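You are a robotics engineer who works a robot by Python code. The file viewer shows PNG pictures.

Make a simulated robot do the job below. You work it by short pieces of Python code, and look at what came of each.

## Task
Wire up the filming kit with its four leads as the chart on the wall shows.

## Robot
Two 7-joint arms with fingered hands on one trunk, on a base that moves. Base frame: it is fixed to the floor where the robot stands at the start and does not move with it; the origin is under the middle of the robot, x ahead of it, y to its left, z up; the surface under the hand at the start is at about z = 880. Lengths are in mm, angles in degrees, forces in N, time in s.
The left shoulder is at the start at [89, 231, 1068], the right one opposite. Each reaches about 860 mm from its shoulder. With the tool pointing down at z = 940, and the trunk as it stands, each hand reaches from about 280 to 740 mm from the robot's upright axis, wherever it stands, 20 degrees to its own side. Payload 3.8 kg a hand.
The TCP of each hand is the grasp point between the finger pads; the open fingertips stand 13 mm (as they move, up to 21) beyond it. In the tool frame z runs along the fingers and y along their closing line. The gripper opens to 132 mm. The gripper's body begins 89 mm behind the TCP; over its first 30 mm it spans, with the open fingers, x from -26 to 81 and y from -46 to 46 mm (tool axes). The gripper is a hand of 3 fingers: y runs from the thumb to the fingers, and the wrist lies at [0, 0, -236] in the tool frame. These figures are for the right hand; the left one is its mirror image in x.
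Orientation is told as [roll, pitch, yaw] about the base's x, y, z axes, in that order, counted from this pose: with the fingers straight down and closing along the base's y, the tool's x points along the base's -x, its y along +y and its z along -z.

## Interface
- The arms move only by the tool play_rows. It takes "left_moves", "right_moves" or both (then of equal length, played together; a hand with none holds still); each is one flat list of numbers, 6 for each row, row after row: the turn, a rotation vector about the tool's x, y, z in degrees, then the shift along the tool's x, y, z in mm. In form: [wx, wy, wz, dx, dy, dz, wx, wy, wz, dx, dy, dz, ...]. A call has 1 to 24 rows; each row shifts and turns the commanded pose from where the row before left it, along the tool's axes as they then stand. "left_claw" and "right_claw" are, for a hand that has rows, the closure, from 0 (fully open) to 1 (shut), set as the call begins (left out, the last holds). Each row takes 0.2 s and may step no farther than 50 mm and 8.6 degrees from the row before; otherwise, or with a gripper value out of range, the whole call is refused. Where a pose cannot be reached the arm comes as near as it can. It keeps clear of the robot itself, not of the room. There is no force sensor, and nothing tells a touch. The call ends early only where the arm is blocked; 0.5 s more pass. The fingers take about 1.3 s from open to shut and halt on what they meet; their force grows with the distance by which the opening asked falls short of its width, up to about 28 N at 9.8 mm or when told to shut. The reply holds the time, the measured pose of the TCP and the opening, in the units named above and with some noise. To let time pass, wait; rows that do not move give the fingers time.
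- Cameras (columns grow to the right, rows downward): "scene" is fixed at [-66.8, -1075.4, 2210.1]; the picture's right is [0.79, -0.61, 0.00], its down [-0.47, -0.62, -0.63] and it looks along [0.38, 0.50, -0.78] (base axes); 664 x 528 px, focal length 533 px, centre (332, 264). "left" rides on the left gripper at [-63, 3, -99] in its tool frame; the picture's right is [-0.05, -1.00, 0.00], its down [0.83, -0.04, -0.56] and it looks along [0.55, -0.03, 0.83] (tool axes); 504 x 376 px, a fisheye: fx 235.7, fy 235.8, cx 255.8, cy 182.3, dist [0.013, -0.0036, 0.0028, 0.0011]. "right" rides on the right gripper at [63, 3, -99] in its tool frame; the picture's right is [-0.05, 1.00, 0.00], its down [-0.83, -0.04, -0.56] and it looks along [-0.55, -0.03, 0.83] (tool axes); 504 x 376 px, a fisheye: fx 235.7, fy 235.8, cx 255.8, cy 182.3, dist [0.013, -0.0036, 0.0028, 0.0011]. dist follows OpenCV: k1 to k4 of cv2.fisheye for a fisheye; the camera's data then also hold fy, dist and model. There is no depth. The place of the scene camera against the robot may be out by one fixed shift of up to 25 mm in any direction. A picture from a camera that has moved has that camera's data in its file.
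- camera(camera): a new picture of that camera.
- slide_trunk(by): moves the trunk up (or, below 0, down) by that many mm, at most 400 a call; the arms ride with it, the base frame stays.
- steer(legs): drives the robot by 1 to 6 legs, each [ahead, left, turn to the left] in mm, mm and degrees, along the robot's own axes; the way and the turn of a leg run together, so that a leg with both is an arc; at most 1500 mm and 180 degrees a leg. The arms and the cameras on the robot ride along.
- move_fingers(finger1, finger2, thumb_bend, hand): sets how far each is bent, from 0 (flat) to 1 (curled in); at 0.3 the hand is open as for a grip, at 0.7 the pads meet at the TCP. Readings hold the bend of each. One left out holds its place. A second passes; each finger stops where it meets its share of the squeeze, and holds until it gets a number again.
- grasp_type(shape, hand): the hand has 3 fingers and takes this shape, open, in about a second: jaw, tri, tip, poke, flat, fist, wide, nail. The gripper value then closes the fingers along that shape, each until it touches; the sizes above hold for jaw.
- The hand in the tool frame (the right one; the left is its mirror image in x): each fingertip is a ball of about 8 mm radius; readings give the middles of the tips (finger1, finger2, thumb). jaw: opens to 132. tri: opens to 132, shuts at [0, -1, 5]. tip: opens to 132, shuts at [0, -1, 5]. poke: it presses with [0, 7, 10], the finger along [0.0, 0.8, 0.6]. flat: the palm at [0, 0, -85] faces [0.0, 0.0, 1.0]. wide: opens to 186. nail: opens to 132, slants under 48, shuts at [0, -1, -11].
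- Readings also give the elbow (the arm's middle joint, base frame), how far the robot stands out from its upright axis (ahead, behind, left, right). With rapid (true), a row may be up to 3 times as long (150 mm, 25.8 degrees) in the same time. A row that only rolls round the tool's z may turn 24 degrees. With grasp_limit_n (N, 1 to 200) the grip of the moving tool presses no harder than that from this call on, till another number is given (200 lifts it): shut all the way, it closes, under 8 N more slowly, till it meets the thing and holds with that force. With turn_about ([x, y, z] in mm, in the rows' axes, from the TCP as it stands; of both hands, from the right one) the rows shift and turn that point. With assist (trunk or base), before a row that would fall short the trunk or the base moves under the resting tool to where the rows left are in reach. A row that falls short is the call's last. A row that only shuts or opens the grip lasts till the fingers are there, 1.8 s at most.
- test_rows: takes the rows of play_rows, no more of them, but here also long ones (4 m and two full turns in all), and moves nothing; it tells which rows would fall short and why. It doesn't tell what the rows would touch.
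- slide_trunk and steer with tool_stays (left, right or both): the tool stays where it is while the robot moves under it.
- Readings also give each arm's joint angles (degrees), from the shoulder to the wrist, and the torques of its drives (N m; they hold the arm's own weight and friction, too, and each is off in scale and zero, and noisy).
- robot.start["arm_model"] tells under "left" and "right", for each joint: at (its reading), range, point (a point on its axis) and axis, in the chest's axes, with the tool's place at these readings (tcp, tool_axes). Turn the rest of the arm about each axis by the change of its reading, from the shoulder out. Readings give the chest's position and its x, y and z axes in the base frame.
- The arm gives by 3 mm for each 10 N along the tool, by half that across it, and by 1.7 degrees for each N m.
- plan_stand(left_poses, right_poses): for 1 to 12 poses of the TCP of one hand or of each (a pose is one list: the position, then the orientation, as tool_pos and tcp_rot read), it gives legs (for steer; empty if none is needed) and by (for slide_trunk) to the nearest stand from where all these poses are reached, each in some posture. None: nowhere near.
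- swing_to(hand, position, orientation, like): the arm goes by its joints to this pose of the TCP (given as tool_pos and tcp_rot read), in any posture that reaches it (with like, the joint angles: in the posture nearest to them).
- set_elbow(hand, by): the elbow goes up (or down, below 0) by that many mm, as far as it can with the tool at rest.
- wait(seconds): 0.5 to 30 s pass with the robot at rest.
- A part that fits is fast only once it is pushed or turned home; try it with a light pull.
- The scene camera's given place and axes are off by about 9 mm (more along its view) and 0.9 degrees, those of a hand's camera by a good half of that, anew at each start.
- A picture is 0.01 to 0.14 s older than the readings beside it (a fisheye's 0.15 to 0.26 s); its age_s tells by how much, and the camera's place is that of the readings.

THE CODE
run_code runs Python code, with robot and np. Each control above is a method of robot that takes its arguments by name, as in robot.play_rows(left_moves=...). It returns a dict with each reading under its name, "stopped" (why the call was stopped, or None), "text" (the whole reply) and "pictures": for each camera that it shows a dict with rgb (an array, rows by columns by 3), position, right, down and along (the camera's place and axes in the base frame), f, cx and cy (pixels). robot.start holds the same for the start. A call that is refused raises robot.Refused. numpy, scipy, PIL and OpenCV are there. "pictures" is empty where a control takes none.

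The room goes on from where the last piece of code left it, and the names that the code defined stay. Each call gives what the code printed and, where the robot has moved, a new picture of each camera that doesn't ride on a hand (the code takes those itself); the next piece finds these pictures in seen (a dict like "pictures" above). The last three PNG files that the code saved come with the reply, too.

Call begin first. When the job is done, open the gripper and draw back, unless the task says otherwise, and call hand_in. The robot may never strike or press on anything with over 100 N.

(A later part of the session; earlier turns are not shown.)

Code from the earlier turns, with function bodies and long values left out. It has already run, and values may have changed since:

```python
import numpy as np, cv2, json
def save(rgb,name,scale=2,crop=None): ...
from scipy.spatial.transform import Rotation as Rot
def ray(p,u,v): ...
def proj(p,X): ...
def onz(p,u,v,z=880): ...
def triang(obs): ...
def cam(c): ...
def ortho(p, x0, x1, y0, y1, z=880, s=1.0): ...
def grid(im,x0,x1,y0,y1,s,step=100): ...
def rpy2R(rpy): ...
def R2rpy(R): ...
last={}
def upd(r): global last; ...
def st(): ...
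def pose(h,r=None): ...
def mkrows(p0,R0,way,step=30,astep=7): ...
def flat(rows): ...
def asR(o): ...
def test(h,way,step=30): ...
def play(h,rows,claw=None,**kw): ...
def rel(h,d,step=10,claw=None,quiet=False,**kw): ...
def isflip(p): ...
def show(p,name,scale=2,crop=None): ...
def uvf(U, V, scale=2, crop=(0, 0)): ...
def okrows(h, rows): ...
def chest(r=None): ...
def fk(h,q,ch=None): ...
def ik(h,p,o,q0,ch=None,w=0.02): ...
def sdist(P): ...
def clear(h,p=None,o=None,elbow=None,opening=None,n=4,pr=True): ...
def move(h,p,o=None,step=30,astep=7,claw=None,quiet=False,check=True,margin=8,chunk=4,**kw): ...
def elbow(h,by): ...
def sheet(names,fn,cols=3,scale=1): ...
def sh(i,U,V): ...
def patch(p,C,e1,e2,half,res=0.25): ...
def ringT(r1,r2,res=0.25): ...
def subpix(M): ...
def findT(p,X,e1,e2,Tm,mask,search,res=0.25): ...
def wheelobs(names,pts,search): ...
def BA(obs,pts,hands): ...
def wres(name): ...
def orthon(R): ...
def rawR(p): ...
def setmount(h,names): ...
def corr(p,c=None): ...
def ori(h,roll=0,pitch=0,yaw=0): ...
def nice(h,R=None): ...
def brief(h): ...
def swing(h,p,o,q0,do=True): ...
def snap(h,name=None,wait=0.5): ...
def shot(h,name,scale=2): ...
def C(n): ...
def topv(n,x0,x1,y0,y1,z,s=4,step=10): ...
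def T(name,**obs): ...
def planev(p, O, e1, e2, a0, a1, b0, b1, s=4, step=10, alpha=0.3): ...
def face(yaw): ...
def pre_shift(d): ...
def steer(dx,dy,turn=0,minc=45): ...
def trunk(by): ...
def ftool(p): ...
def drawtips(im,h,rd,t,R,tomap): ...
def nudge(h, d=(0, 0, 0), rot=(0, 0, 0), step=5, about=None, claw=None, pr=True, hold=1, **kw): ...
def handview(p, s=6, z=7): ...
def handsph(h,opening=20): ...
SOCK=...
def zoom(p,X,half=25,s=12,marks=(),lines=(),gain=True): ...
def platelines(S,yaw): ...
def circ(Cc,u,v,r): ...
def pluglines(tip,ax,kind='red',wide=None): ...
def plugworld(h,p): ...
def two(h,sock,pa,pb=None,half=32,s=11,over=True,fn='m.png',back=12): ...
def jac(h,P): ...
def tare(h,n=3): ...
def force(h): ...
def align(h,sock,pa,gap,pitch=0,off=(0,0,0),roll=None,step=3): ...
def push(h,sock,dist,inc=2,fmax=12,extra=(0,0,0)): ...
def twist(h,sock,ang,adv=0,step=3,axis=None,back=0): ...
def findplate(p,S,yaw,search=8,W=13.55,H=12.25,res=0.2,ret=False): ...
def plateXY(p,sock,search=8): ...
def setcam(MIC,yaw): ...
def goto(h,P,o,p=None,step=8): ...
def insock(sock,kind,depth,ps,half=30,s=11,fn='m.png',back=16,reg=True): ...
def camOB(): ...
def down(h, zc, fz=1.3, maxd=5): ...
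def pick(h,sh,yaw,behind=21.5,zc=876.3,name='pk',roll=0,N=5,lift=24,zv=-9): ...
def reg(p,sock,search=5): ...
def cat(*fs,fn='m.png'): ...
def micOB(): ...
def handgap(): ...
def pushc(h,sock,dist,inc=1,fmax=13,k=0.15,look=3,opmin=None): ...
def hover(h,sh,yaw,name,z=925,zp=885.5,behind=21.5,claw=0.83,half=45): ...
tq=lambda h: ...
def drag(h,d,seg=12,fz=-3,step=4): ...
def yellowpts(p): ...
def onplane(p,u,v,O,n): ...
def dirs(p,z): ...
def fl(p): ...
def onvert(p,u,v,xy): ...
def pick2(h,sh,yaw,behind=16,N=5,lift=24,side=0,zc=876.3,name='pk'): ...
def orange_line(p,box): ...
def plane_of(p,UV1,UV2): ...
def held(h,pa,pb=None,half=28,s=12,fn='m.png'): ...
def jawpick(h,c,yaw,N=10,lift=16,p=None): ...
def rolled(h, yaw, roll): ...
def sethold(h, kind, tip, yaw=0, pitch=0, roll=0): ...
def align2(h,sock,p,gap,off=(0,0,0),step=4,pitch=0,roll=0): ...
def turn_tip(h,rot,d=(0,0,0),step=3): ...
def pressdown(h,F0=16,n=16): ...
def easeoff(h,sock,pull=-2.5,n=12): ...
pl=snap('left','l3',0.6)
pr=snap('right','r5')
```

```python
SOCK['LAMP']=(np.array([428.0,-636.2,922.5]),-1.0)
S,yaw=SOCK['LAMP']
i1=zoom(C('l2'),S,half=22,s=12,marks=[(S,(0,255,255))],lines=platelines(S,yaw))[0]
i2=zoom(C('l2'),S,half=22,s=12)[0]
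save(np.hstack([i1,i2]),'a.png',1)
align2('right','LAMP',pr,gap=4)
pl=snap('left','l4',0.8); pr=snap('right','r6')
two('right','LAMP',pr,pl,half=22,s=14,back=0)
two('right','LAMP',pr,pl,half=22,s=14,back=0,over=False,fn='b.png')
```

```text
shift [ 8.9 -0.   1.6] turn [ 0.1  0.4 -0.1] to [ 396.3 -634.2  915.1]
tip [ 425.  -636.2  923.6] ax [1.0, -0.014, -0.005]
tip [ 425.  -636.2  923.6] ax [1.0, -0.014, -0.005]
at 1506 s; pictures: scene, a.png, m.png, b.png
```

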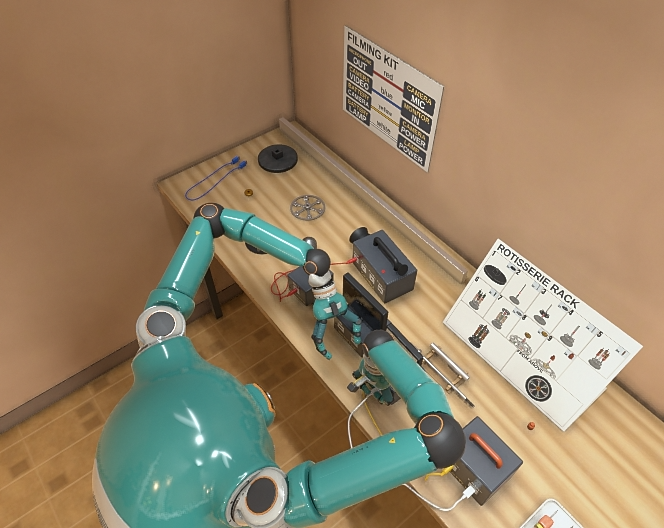

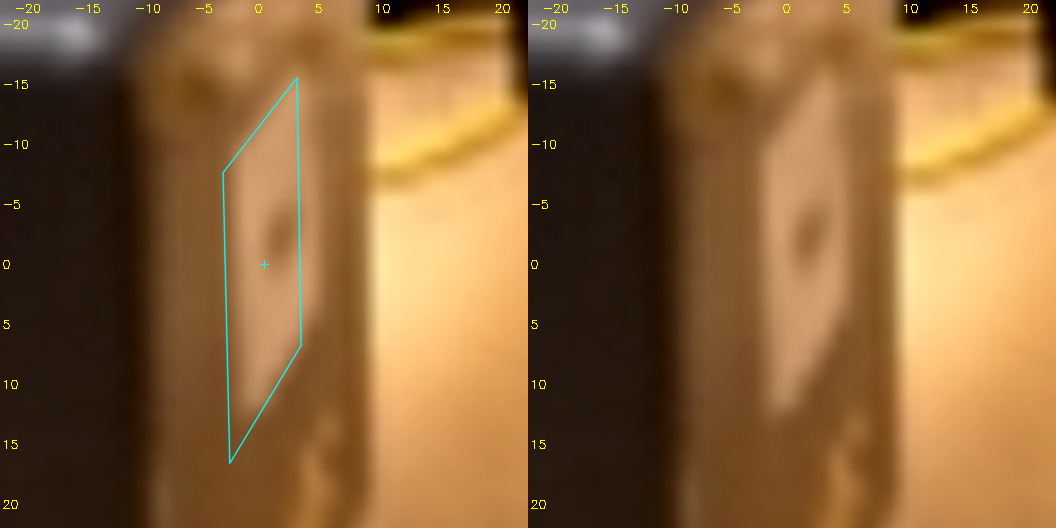

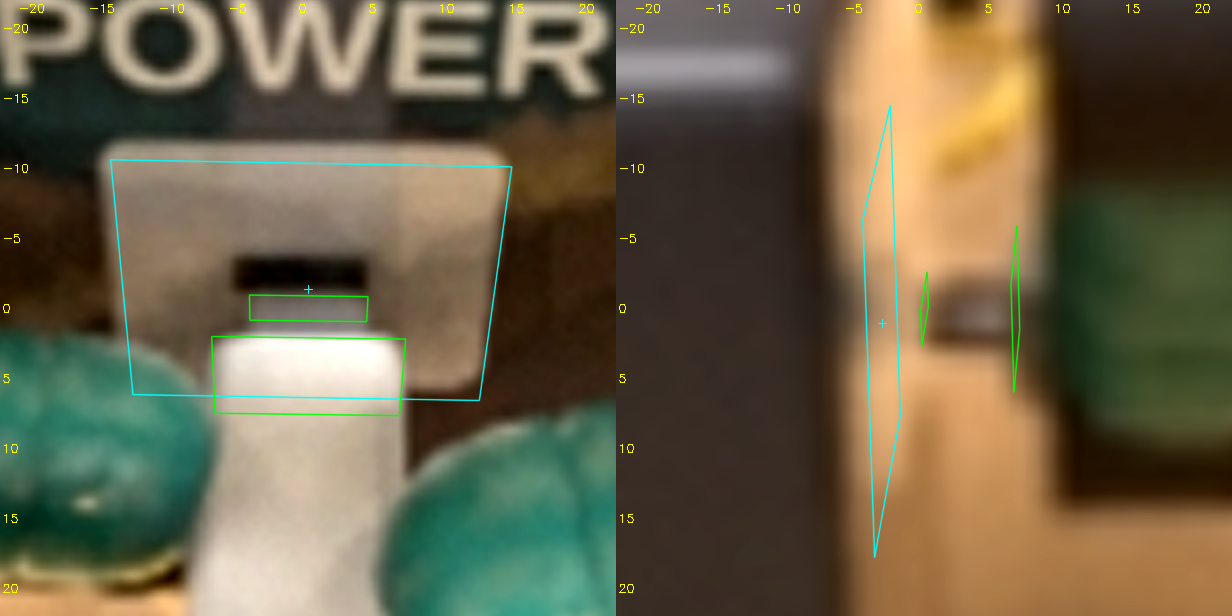

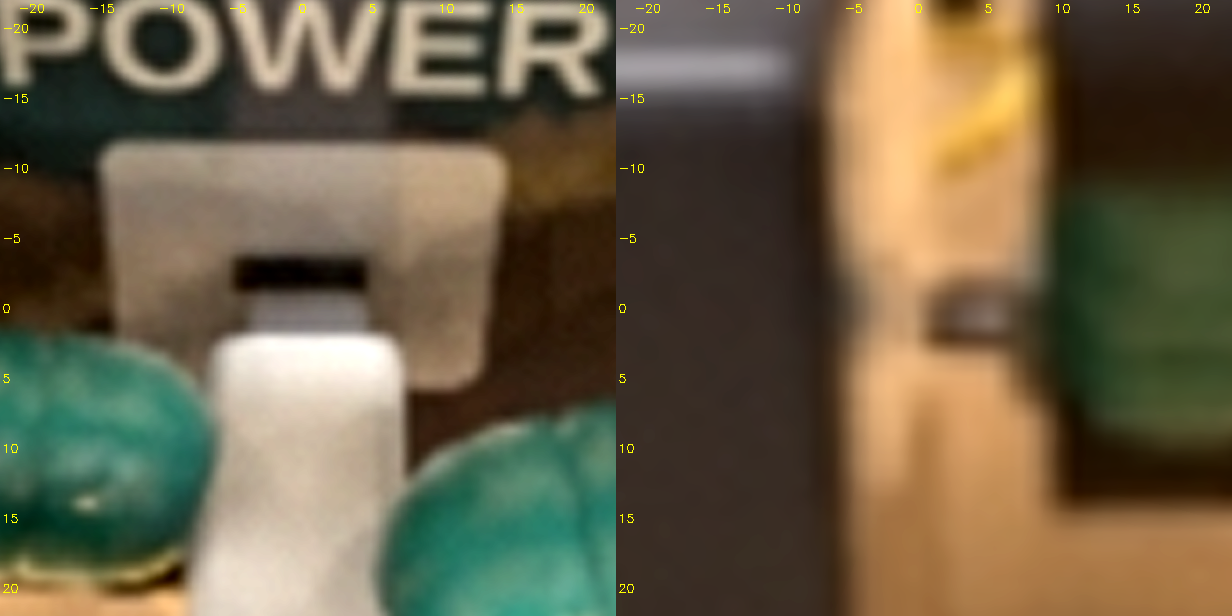

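```python
nudge('right',(0,0.5,0),pr=False,hold=2)
tare('right')
push('right','LAMP',7,inc=1,fmax=3)
pl=snap('left','l5',0.8); pr=snap('right','r7')
two('right','LAMP',pr,pl,half=22,s=14,back=0,over=False)
```

```text
s 1.0 moved 0.7 F [ 0.5 -0.  -0.3] op 6.8
s 2.0 moved 0.6 F [ 0.1 -0.  -0. ] op 6.8
s 3.0 moved 0.9 F [ 2.3 -0.   0.4] op 6.8
s 4.0 moved 2.7 F [ 4.1 -0.2  0.5] op 6.7
tip [ 427.2 -636.2  922.2] ax [1.0, -0.014, -0.006]
at 1511 s; pictures: scene, m.png
```

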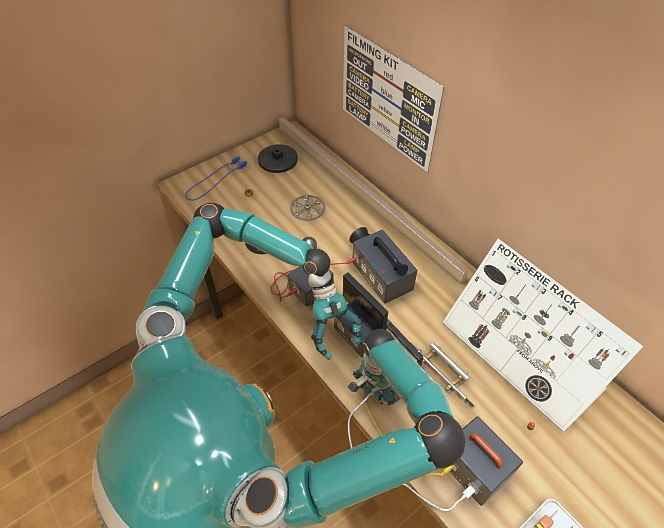

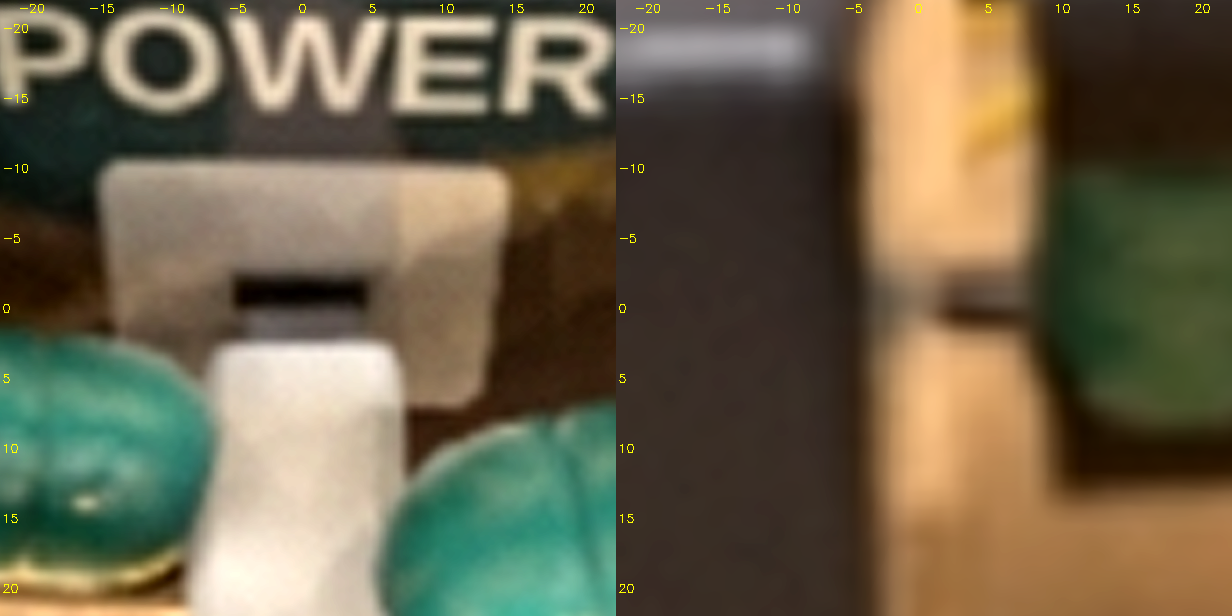

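```python
nudge('right',(-3,0,0),pr=False,hold=1)
nudge('right',(0,0.2,2.2),hold=2)
pl=snap('left','l6',0.8); pr=snap('right','r8')
print(force('right'))
two('right','LAMP',pr,pl,half=22,s=14,back=0,over=False)
save(np.hstack([handview(C(p),7,-8.5) for p in ('r5','r7','r8')]),'a.png',1)
```

```text
right [397.6, -634.5, 917.7] [-0.1  0.5  3.6] op 6.5 tq [14.48, 3.77, 5.92, -1.21, 0.01, -0.03, 0.04] tips [[12.3, 9.0, -10.6], [-12.2, 11.4, -10.1], [-0.3, -14.9, -12.8]]
[ 0.2  0.1 -0.1]
tip [ 425.5 -636.4  924.9] ax [1.0, -0.016, -0.007]
at 1514 s; pictures: scene, m.png, a.png
```

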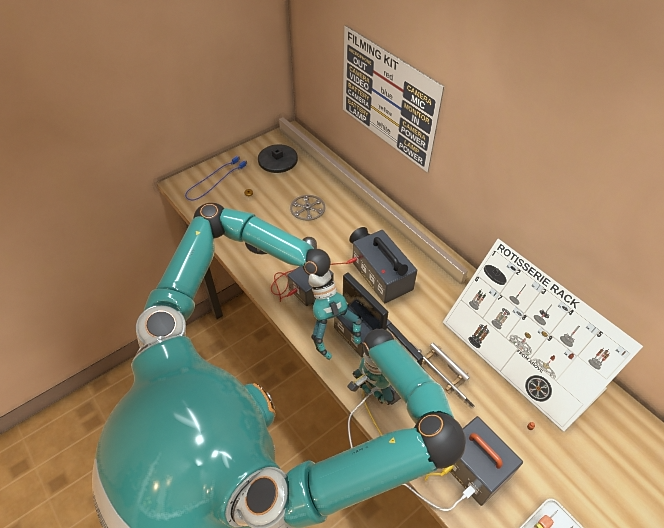

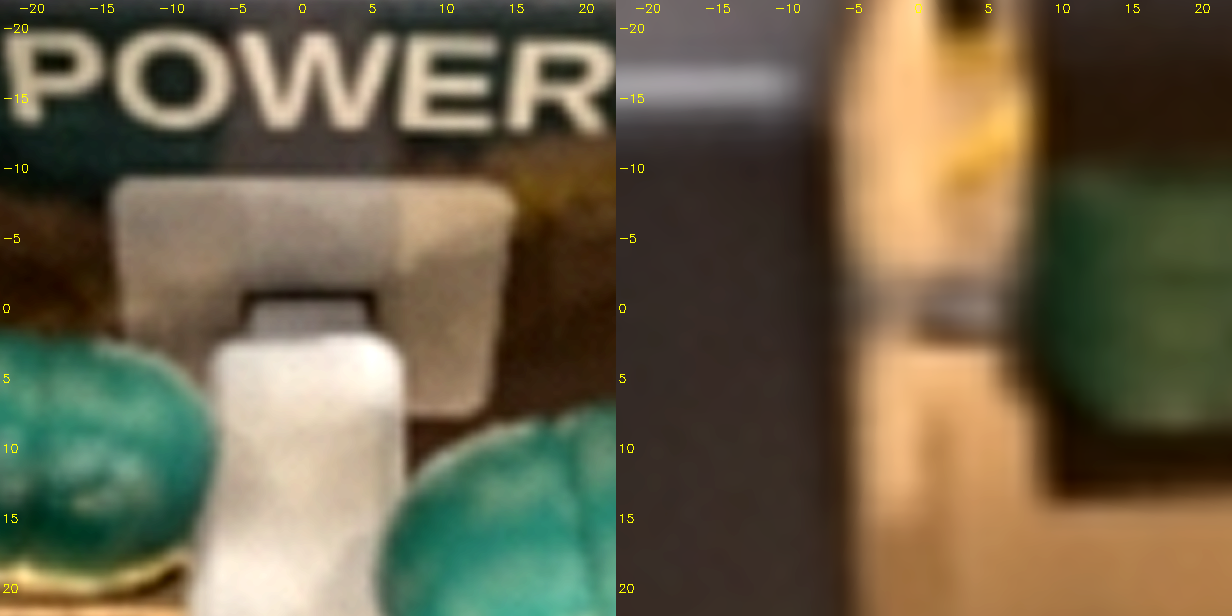

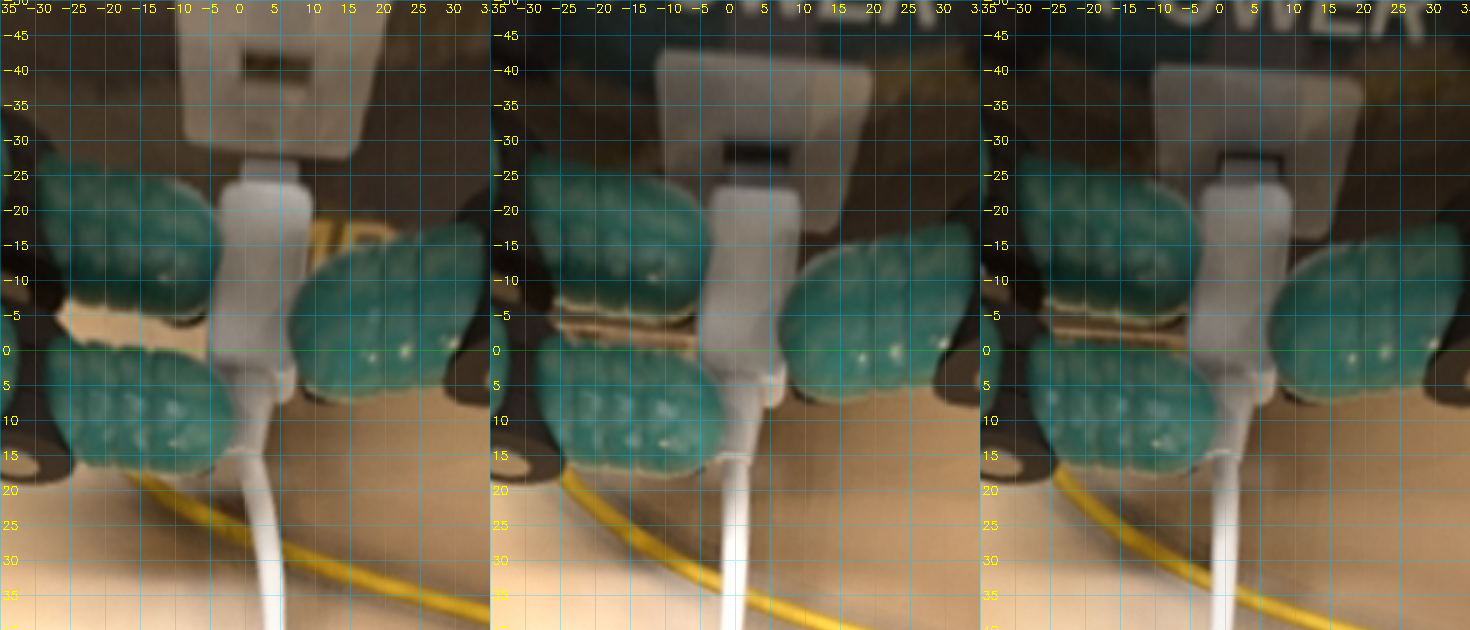

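```python
nudge('right',(0,0,-0.5),pr=False,hold=2)
push('right','LAMP',6,inc=1,fmax=2.8)
pl=snap('left','l7',0.8); pr=snap('right','r9')
two('right','LAMP',pr,pl,half=22,s=14,back=0,over=False)
```

```text
s 1.0 moved 0.1 F [ 1.8 -0.7  0. ] op 6.4
s 2.0 moved 2.1 F [ 2.5 -0.1  0.5] op 6.4
s 3.0 moved 2.5 F [ 3.  -0.  -0.5] op 6.4
tip [ 427.6 -636.1  923.7] ax [1.0, -0.016, -0.005]
at 1518 s; pictures: scene, m.png
```

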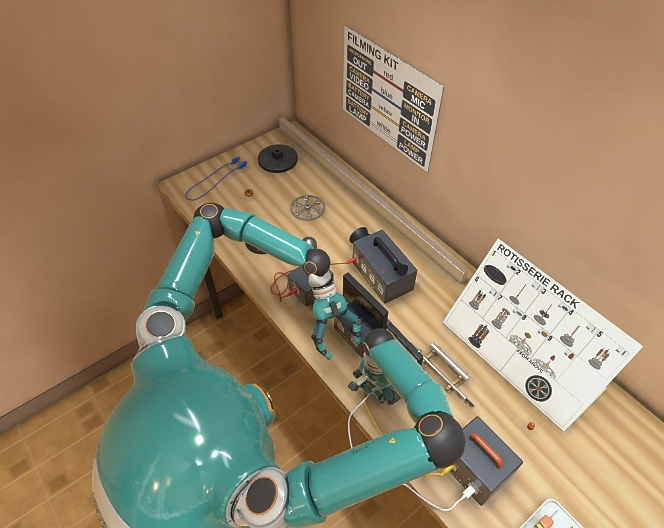

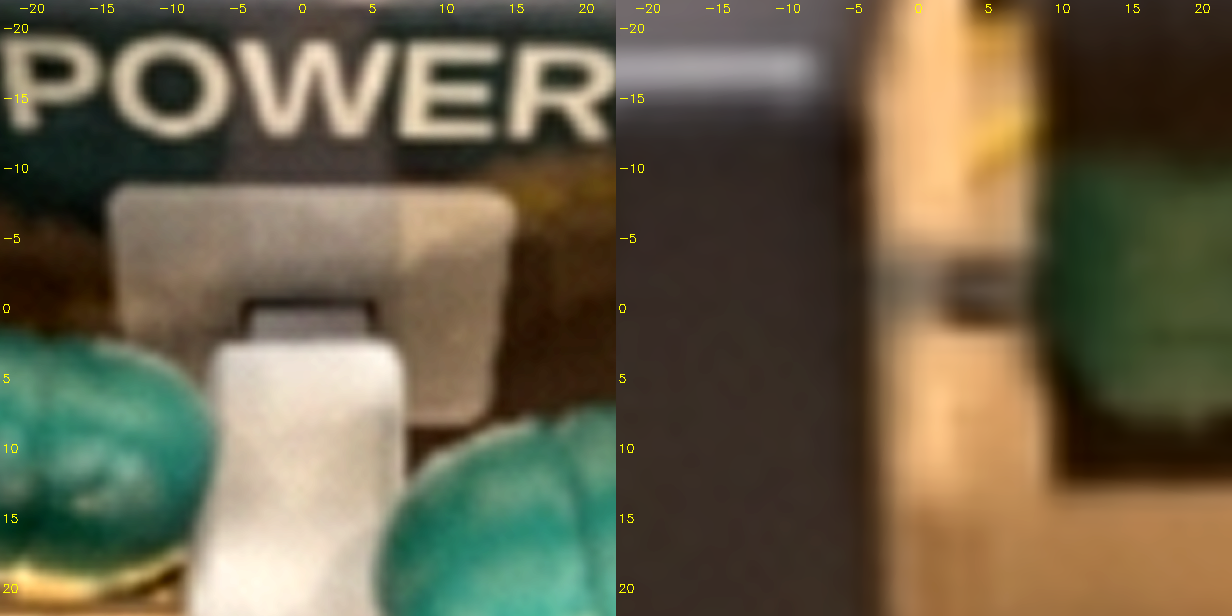

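```python
def gap2(h,P,o,opening):
    oh='right' if h=='left' else 'left'
    p,R=pose(oh);l=[(p+R@np.array(c,float),r) for nm,c,r in handsph(oh,last[oh+'_opening'])]
    e=np.array(last[oh+'_elbow']);w=p+R@np.array([0,0,-236.]);l+=[(e+t*(w-e),46) for t in np.linspace(0,1,8)]
    A=np.array([x[0] for x in l]);ra=np.array([x[1] for x in l])
    R=asR(o);m=[(np.asarray(P,float)+R@np.array(c,float),r) for nm,c,r in handsph(h,opening)]
    B=np.array([x[0] for x in m]);rb=np.array([x[1] for x in m])
    return (np.linalg.norm(A[:,None]-B[None],axis=2)-ra[:,None]-rb[None]).min()
for P in [(490,-610,1092),(492,-625,1092)]:
  for yaw in (-10,-30,-50,-70,-90):
    for pitch in (-15,0,12):
        o=ori('left',0,pitch,yaw)
        ok=test('left',[((400,-470,1130),ori('left',0,-20,-70)),((P[0],P[1]+30,1150),o),(P,o)])[:21]
        print(P,yaw,pitch,round(gap2('left',P,o,0)),ok)
```

```text
(490, -610, 1092) -10 -15 -10 left hand would fall 
(490, -610, 1092) -10 0 7 left hand would fall 
(490, -610, 1092) -10 12 26 left hand would fall 
(490, -610, 1092) -30 -15 -13 left hand would fall 
(490, -610, 1092) -30 0 1 left hand would fall 
(490, -610, 1092) -30 12 10 left hand would fall 
(490, -610, 1092) -50 -15 -17 left hand would fall 
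(490, -610, 1092) -50 0 -13 left hand would fall 
(490, -610, 1092) -50 12 -6 left hand would fall 
(490, -610, 1092) -70 -15 -14 left hand would fall 
(490, -610, 1092) -70 0 -14 left hand would fall 
(490, -610, 1092) -70 12 -14 left hand would fall 
(490, -610, 1092) -90 -15 -11 left hand would fall 
(490, -610, 1092) -90 0 -15 left hand would fall 
(490, -610, 1092) -90 12 -16 left hand would fall 
(492, -625, 1092) -10 -15 -20 left hand would fall 
(492, -625, 1092) -10 0 3 left hand would fall 
(492, -625, 1092) -10 12 24 left hand would fall 
(492, -625, 1092) -30 -15 -8 left hand would fall 
(492, -625, 1092) -30 0 8 left hand would fall 
(492, -625, 1092) -30 12 18 left hand would fall 
(492, -625, 1092) -50 -15 -16 left hand would fall 
(492, -625, 1092) -50 0 -8 left hand would fall 
(492, -625, 1092) -50 12 1 left hand would fall 
(492, -625, 1092) -70 -15 -16 left hand would fall 
(492, -625, 1092) -70 0 -16 left hand would fall 
(492, -625, 1092) -70 12 -12 left hand would fall 
(492, -625, 1092) -90 -15 -15 left hand would fall 
(492, -625, 1092) -90 0 -15 left hand would fall 
(492, -625, 1092) -90 12 -14 left hand would fall
at 1518 s; pictures: scene
```

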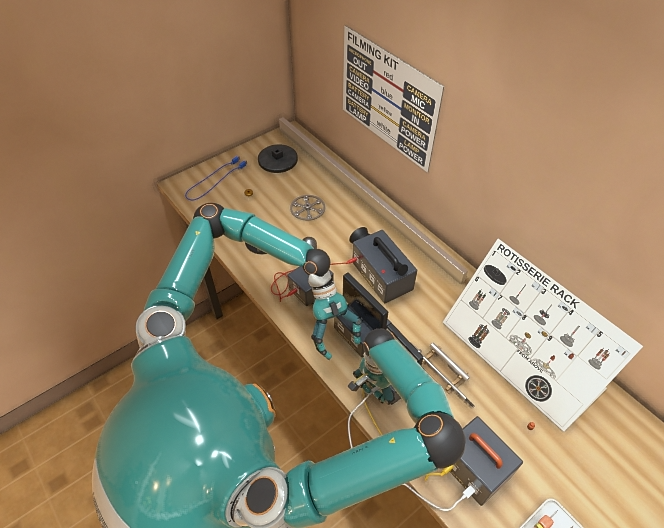

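```python
print(test('left',[((400,-470,1130),ori('left',0,-20,-70)),((490,-580,1150),ori('left',0,12,-10)),((490,-610,1092),ori('left',0,12,-10))]))
def orr(h,tilt_x,pitch,yaw):  # extra tilt about base x (neg: wrist toward +y)
    return Rot.from_rotvec([np.radians(tilt_x),0,0]).as_matrix()@ori(h,0,pitch,yaw)
for P in [(490,-600,1092)]:
  for yaw in (-10,-40,-70,-90):
    for pitch in (-10,0,10):
      for tx in (-20,-35):
        o=orr('left',tx,pitch,yaw)
        ok=test('left',[((400,-470,1130),ori('left',0,-20,-70)),((P[0],P[1]+30,1150),o),(P,o)])[:60]
        print(P,yaw,pitch,tx,round(gap2('left',P,o,0)),clear('left',P,o,False,0,n=2,pr=False),ok)
```

```text
left hand would fall short: row 2 (row 2: joint 6 at its end (1 is at the shoulder); short by 3.0 mm and 1.0 degrees; another posture of the arm reaches the last pose; with assist the robot looks for a place from which the rows are in reach)
left fingertips at the last pose, as now bent (base frame): [[469.0, -651.0, 1089.0], [493.0, -654.0, 1084.0], [497.0, -565.0, 1088.0]]
(490, -600, 1092) -10 -10 -20 4 [(-3, ('tip', 'lamppanel')), (3, ('fing', 'lamppanel'))] every row is in reach
left fingertips at the last pose, as n
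(490, -600, 1092) -10 -10 -35 8 [(-9, ('tip', 'lamppanel')), (3, ('fing', 'lamppanel'))] every row is in reach
left fingertips at the last pose, as n
(490, -600, 1092) -10 0 -20 12 [(-3, ('tip', 'lamppanel')), (3, ('fing', 'lamppanel'))] every row is in reach
left fingertips at the last pose, as n
(490, -600, 1092) -10 0 -35 16 [(-8, ('tip', 'lamppanel')), (3, ('fing', 'lamppanel'))] every row is in reach
left fingertips at the last pose, as n
(490, -600, 1092) -10 10 -20 21 [(-3, ('tip', 'lamppanel')), (2, ('fing', 'lamppanel'))] every row is in reach
left fingertips at the last pose, as n
(490, -600, 1092) -10 10 -35 23 [(-8, ('tip', 'lamppanel')), (2, ('fing', 'lamppanel'))] every row is in reach
left fingertips at the last pose, as n
(490, -600, 1092) -40 -10 -20 -9 [(-3, ('tip', 'lamppanel')), (0, ('fing', 'lamppanel'))] left hand would fall short: row 3 (row 3: the arm would meet
(490, -600, 1092) -40 -10 -35 -1 [(-7, ('tip', 'lamppanel')), (-1, ('fing', 'lamppanel'))] left hand would fall short: row 3 (row 3: the arm would meet
(490, -600, 1092) -40 0 -20 -6 [(-2, ('tip', 'lamppanel')), (0, ('fing', 'lamppanel'))] left hand would fall short: row 3 (row 3: the arm would meet
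(490, -600, 1092) -40 0 -35 2 [(-7, ('tip', 'lamppanel')), (-2, ('fing', 'lamppanel'))] left hand would fall short: row 3 (row 3: the arm would meet
(490, -600, 1092) -40 10 -20 -1 [(-2, ('tip', 'lamppanel')), (0, ('fing', 'lamppanel'))] left hand would fall short: row 3 (row 3: the arm would meet
(490, -600, 1092) -40 10 -35 5 [(-7, ('tip', 'lamppanel')), (-3, ('fing', 'lamppanel'))] left hand would fall short: row 3 (row 3: the arm would meet
(490, -600, 1092) -70 -10 -20 -4 [(-6, ('tip', 'lamppanel')), (2, ('fing', 'lamppanel'))] left hand would fall short: row 3 (row 3: the arm would meet
(490, -600, 1092) -70 -10 -35 5 [(-9, ('tip', 'lamppanel')), (-1, ('fing', 'lamppanel'))] left hand would fall short: row 3 (row 3: the arm would meet
(490, -600, 1092) -70 0 -20 -6 [(-3, ('tip', 'lamppanel')), (5, ('fing', 'lamppanel'))] left hand would fall short: row 3 (row 3: the arm would meet
(490, -600, 1092) -70 0 -35 2 [(-6, ('tip', 'lamppanel')), (2, ('fing', 'lamppanel'))] left hand would fall short: row 3 (row 3: the arm would meet
(490, -600, 1092) -70 10 -20 -7 [(-1, ('tip', 'lamppanel')), (7, ('fing', 'lamppanel'))] left hand would fall short: row 3 (row 3: the arm would meet
(490, -600, 1092) -70 10 -35 -1 [(-4, ('tip', 'lamppanel')), (5, ('fing', 'lamppanel'))] left hand would fall short: row 3 (row 3: the arm would meet
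(490, -600, 1092) -90 -10 -20 5 [(-7, ('tip', 'lamppanel')), (-2, ('fing', 'lamppanel'))] left hand would fall short: row 3 (row 3: the arm would meet
(490, -600, 1092) -90 -10 -35 16 [(-11, ('tip', 'lamppanel')), (-7, ('fing', 'lamppanel'))] every row is in reach
left fingertips at the last pose, as n
(490, -600, 1092) -90 0 -20 -1 [(-4, ('tip', 'lamppanel')), (1, ('fing', 'lamppanel'))] left hand would fall short: row 3 (row 3: the arm would meet
(490, -600, 1092) -90 0 -35 9 [(-8, ('tip', 'lamppanel')), (-4, ('fing', 'lamppanel'))] left hand would fall short: row 3 (row 3: the arm would meet
(490, -600, 1092) -90 10 -20 -7 [(-2, ('tip', 'lamppanel')), (4, ('fing', 'lamppanel'))] left hand would fall short: row 3 (row 3: the arm would meet
(490, -600, 1092) -90 10 -35 2 [(-6, ('tip', 'lamppanel')), (0, ('fing', 'lamppanel'))] left hand would fall short: row 3 (row 3: the arm would meet
at 1518 s; pictures: scene
```

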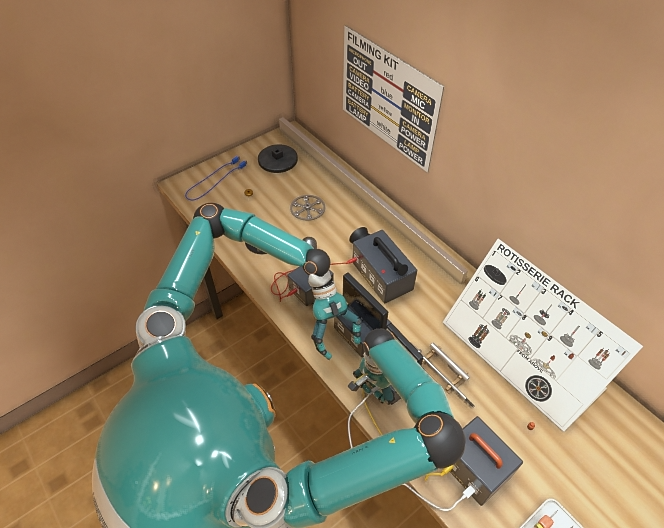

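```python
nudge('right',claw=1.0,grasp_limit_n=14,hold=3)
print(force('right'))
pr1=snap('right','r10',0.4)
pushc('right','LAMP',5,inc=1,fmax=6.5,look=100)
pl=snap('left','l8',0.8); pr=snap('right','r11')
two('right','LAMP',pr,pl,half=22,s=14,back=0,over=False)
save(np.hstack([handview(C(p),7,-8.5) for p in ('r9','r10','r11')]),'a.png',1)
```

```text
right [401.0, -634.3, 917.1] [-0.2  0.4  3.6] op 4.7 tq [14.84, 3.99, 5.83, -2.15, -0.59, 0.31, 0.05] tips [[12.2, 7.9, -11.4], [-11.4, 10.6, -11.1], [-0.1, -13.8, -11.4]]
[3.  0.6 0. ]
Traceback (most recent call last):
  File "code225", line 3, in <module>
    pr1=snap('right','r10',0.4)
  File "code25", line 3, in snap
    if wait: upd(robot.wait(seconds=wait))
                 ~~~~~~~~~~^^^^^^^^^^^^^^
Refused: 0.4 is not a number from 0.5 to 30
at 1518 s; pictures: scene
```

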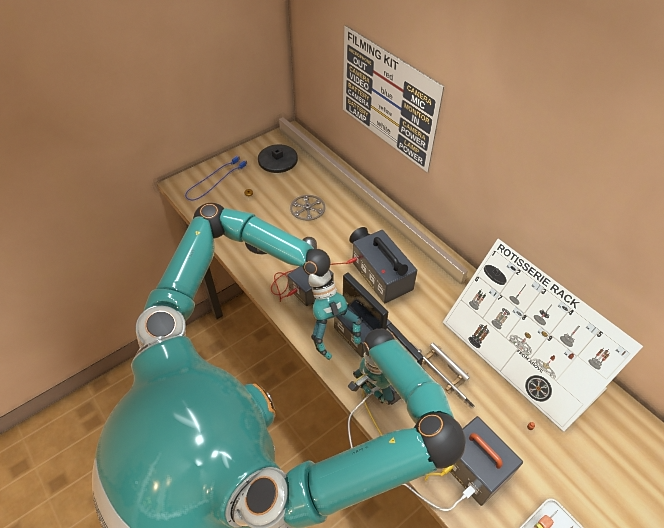

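```python
pr=snap('right','r10',0.5); pl=snap('left','l8')
print(last['right_opening'],force('right'))
two('right','LAMP',pr,pl,half=22,s=14,back=0,over=False)
save(np.hstack([handview(C(p),7,-8.5) for p in ('r9','r10')]),'a.png',1)
```

```text
4.6 [2.8 0.5 0.3]
tip [ 428.2 -636.4  924.2] ax [1.0, -0.016, -0.005]
at 1519 s; pictures: scene, m.png, a.png
```

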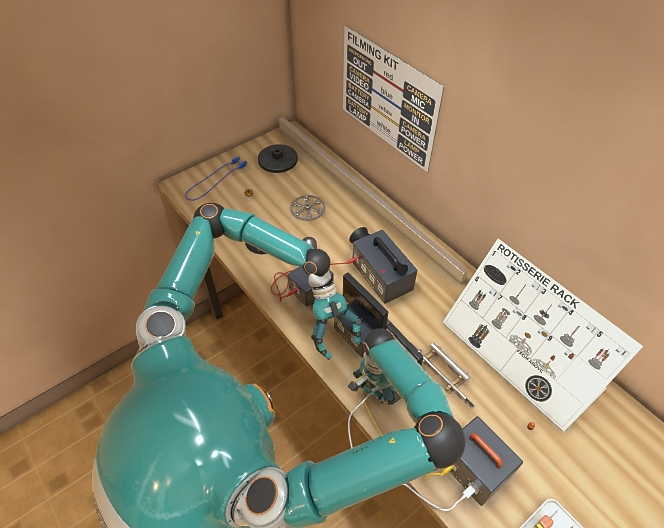

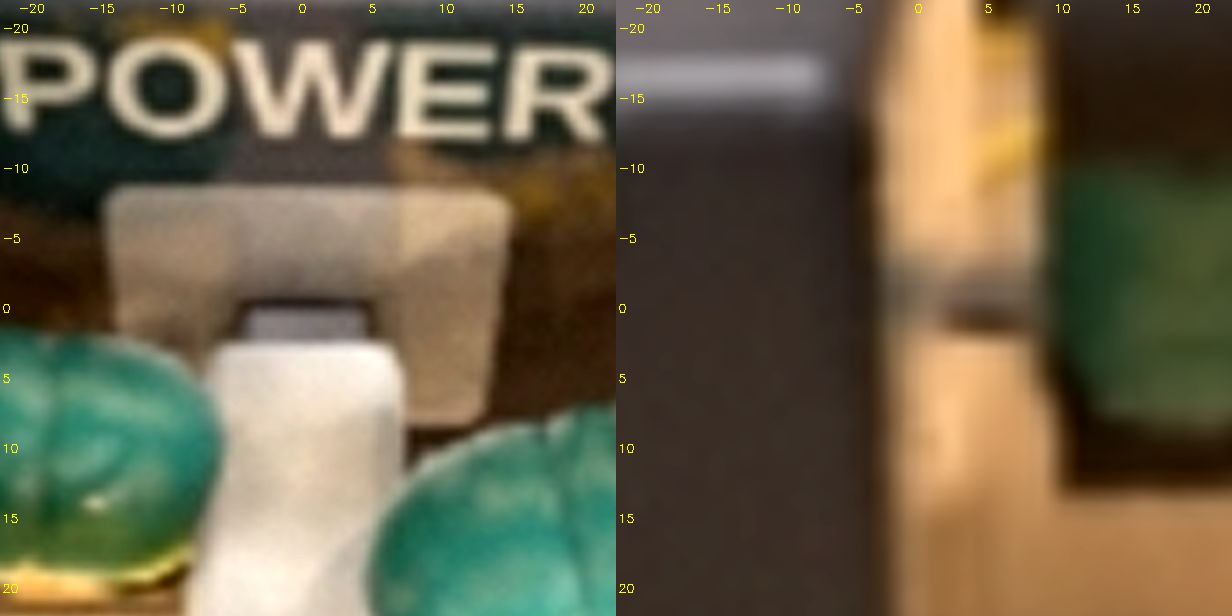

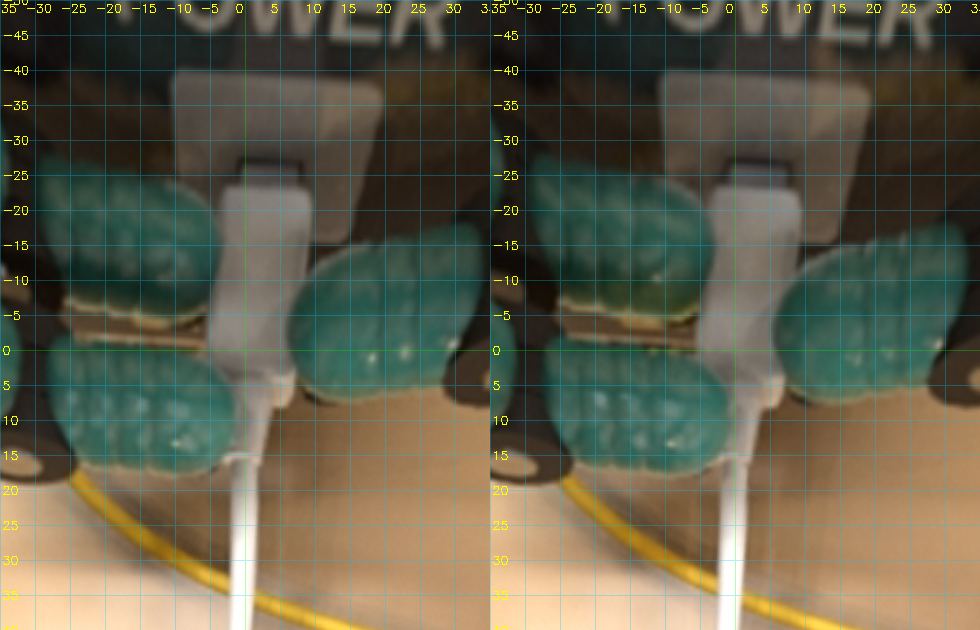

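```python
pushc('right','LAMP',5,inc=1,fmax=6.5,look=100)
pl=snap('left','l9',0.8); pr=snap('right','r11')
two('right','LAMP',pr,pl,half=22,s=14,back=0,over=False)
save(np.hstack([handview(C(p),7,-8.5) for p in ('r10','r11')]),'a.png',1)
```

```text
s 1.0 moved 0.2 F [ 4.5 -0.1 -0.6] op 4.6
s 2.0 moved 0.5 F [ 5.6  0.2 -0.8] op 4.5
s 3.0 moved 0.1 F [6.6 0.1 0. ] op 4.5
tip [ 428.8 -636.1  923.7] ax [1.0, -0.013, -0.006]
at 1522 s; pictures: scene, m.png, a.png
```

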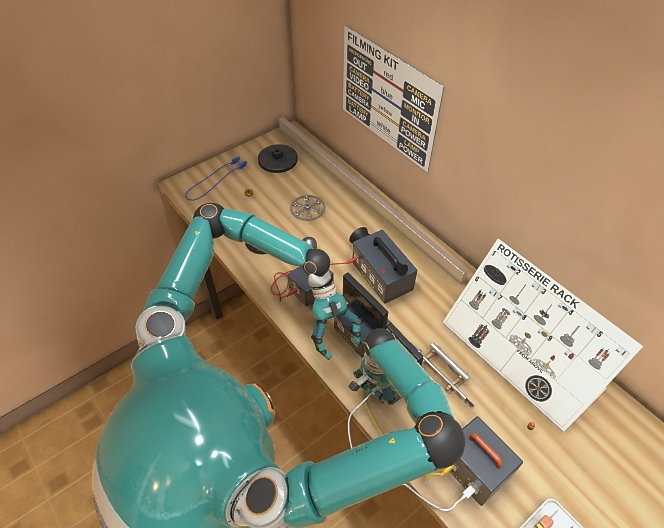

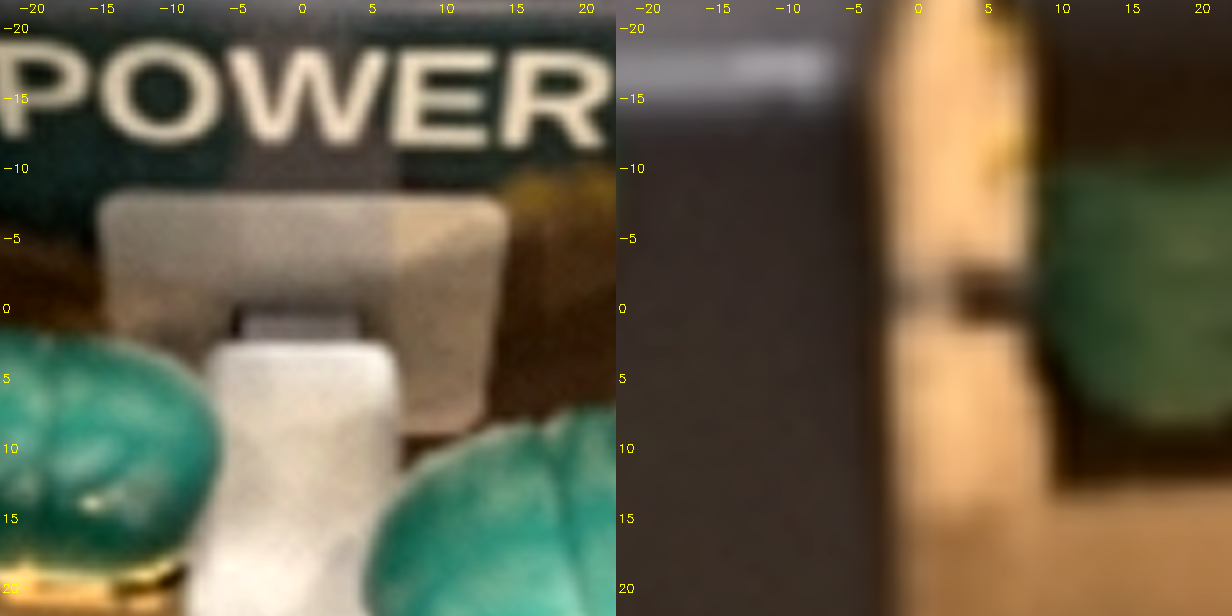

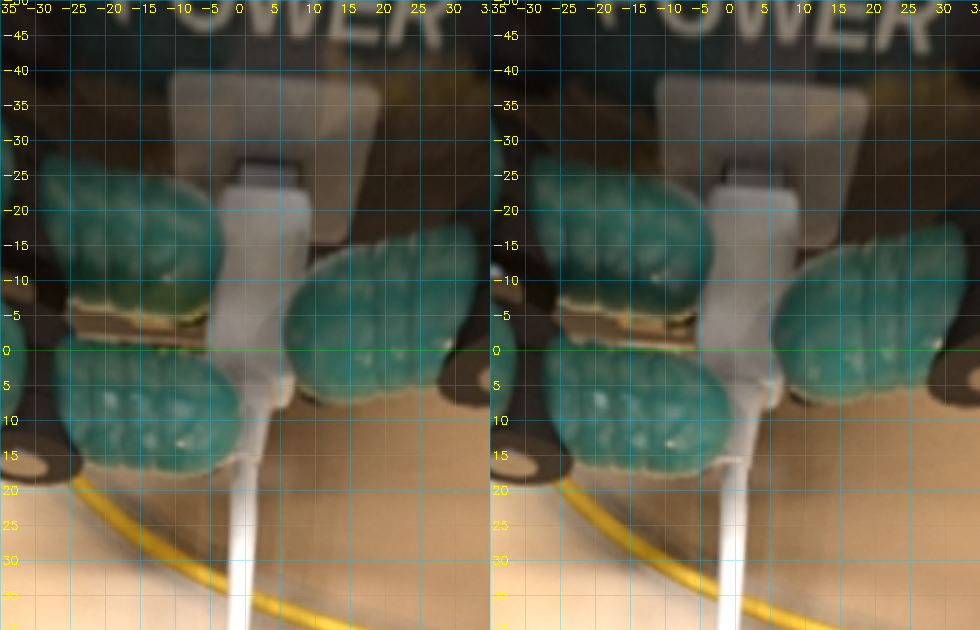

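```python
nudge('right',claw=1.0,grasp_limit_n=20,hold=3)
print(force('right'))
pushc('right','LAMP',4,inc=1,fmax=9.5,look=100)
pl=snap('left','l10',0.8); pr=snap('right','r12')
two('right','LAMP',pr,pl,half=22,s=14,back=0,over=False)
S=SOCK['LAMP'][0]
save(np.hstack([zoom(C(n),S+[30,40,10],half=60,s=5)[0] for n in ('l3','l10')]),'a.png',1)
```

```text
right [401.2, -634.5, 916.5] [-0.3  0.4  3.8] op 4.3 tq [15.33, 4.8, 5.89, -3.79, -1.32, 0.43, 0.0] tips [[12.2, 7.9, -11.4], [-12.1, 10.3, -10.2], [-0.1, -13.8, -11.4]]
[6.5 0.2 0.1]
s 1.0 moved 0.9 F [ 7.5  0.3 -0.4] op 4.3
s 2.0 moved 1.4 F [ 8.9  0.2 -0.5] op 4.3
s 3.0 moved 0.9 F [ 9.7  0.1 -0.5] op 4.3
tip [ 429.9 -636.4  923.6] ax [1.0, -0.013, -0.008]
at 1526 s; pictures: scene, m.png, a.png
```

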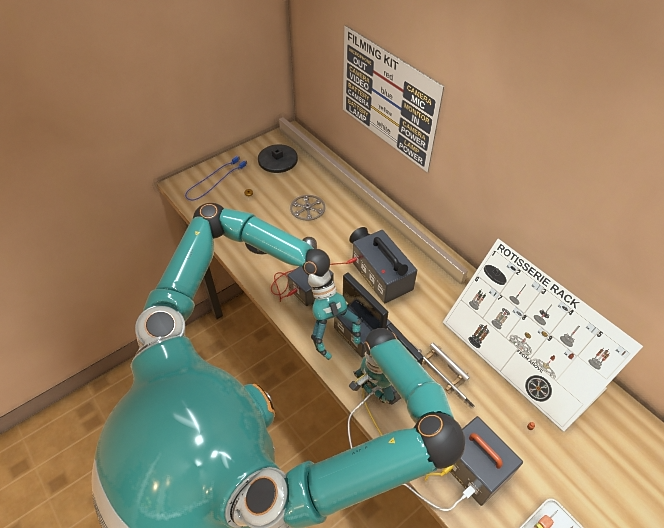

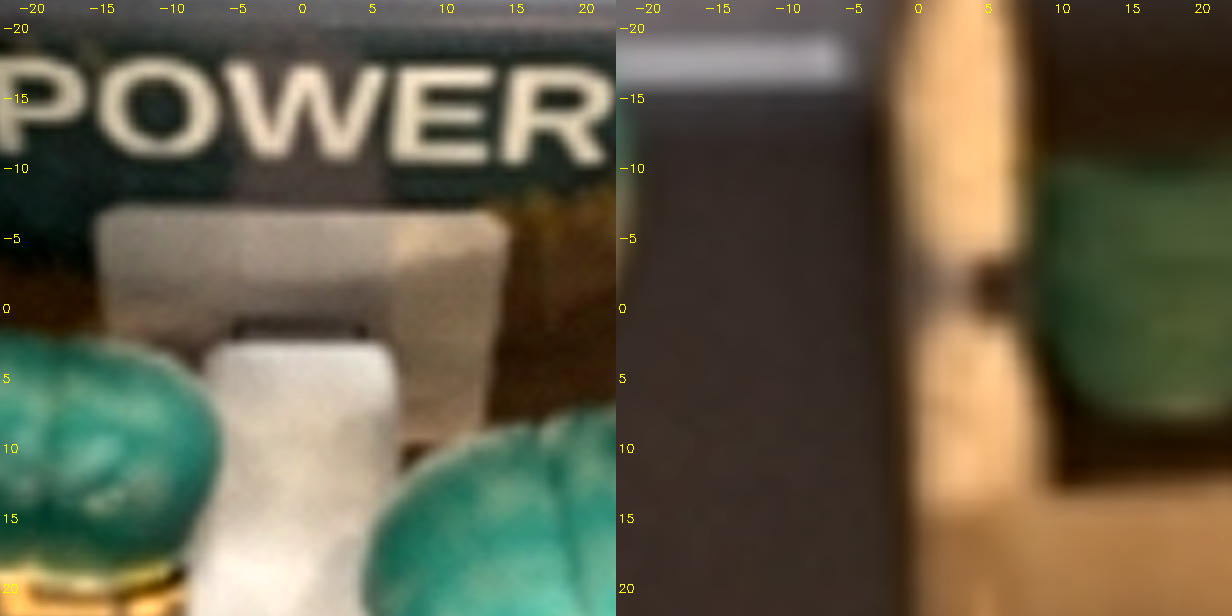

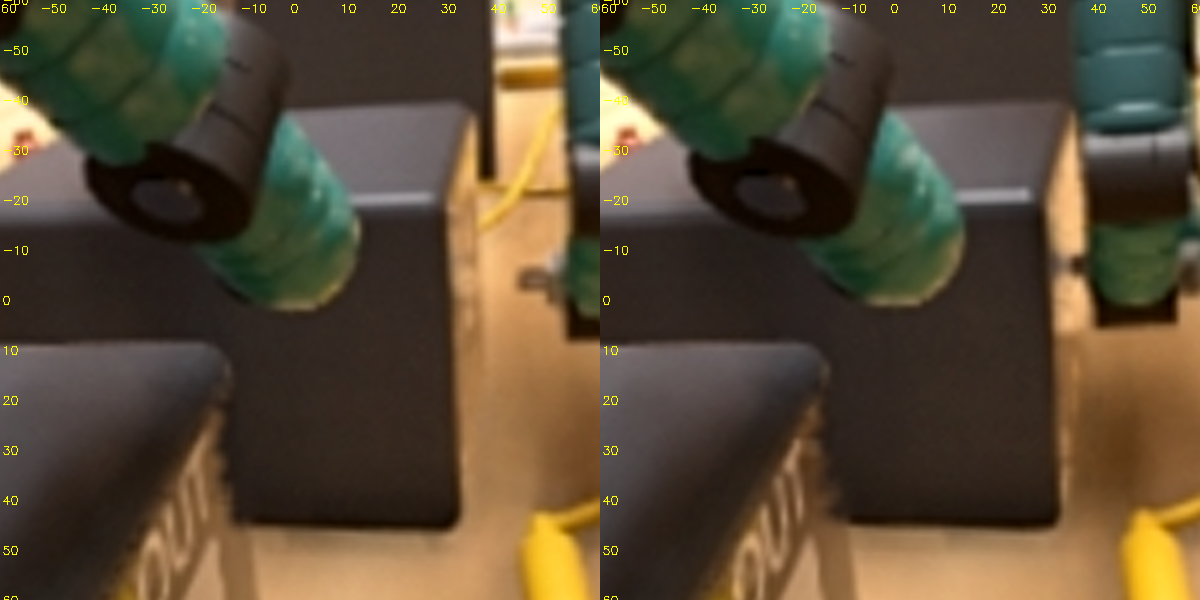

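```python
pushc('right','LAMP',4,inc=1,fmax=12.5,look=100)
pl=snap('left','l11',0.8); pr=snap('right','r13')
two('right','LAMP',pr,pl,half=22,s=14,back=0,over=False)
save(np.hstack([zoom(C(n),S+[30,40,10],half=60,s=5)[0] for n in ('l3','l11')]),'a.png',1)
```

```text
s 1.0 moved 0.4 F [11.  -0.5 -0.6] op 4.3
s 2.0 moved 2.4 F [ 9.8  0.1 -0.8] op 4.3
s 3.0 moved 2.5 F [11.2 -0.5 -0.3] op 4.3
s 4.0 moved 4.1 F [ 9.   0.1 -0.8] op 4.3
tip [ 433.9 -635.5  923.7] ax [1.0, -0.015, -0.007]
at 1529 s; pictures: scene, m.png, a.png
```

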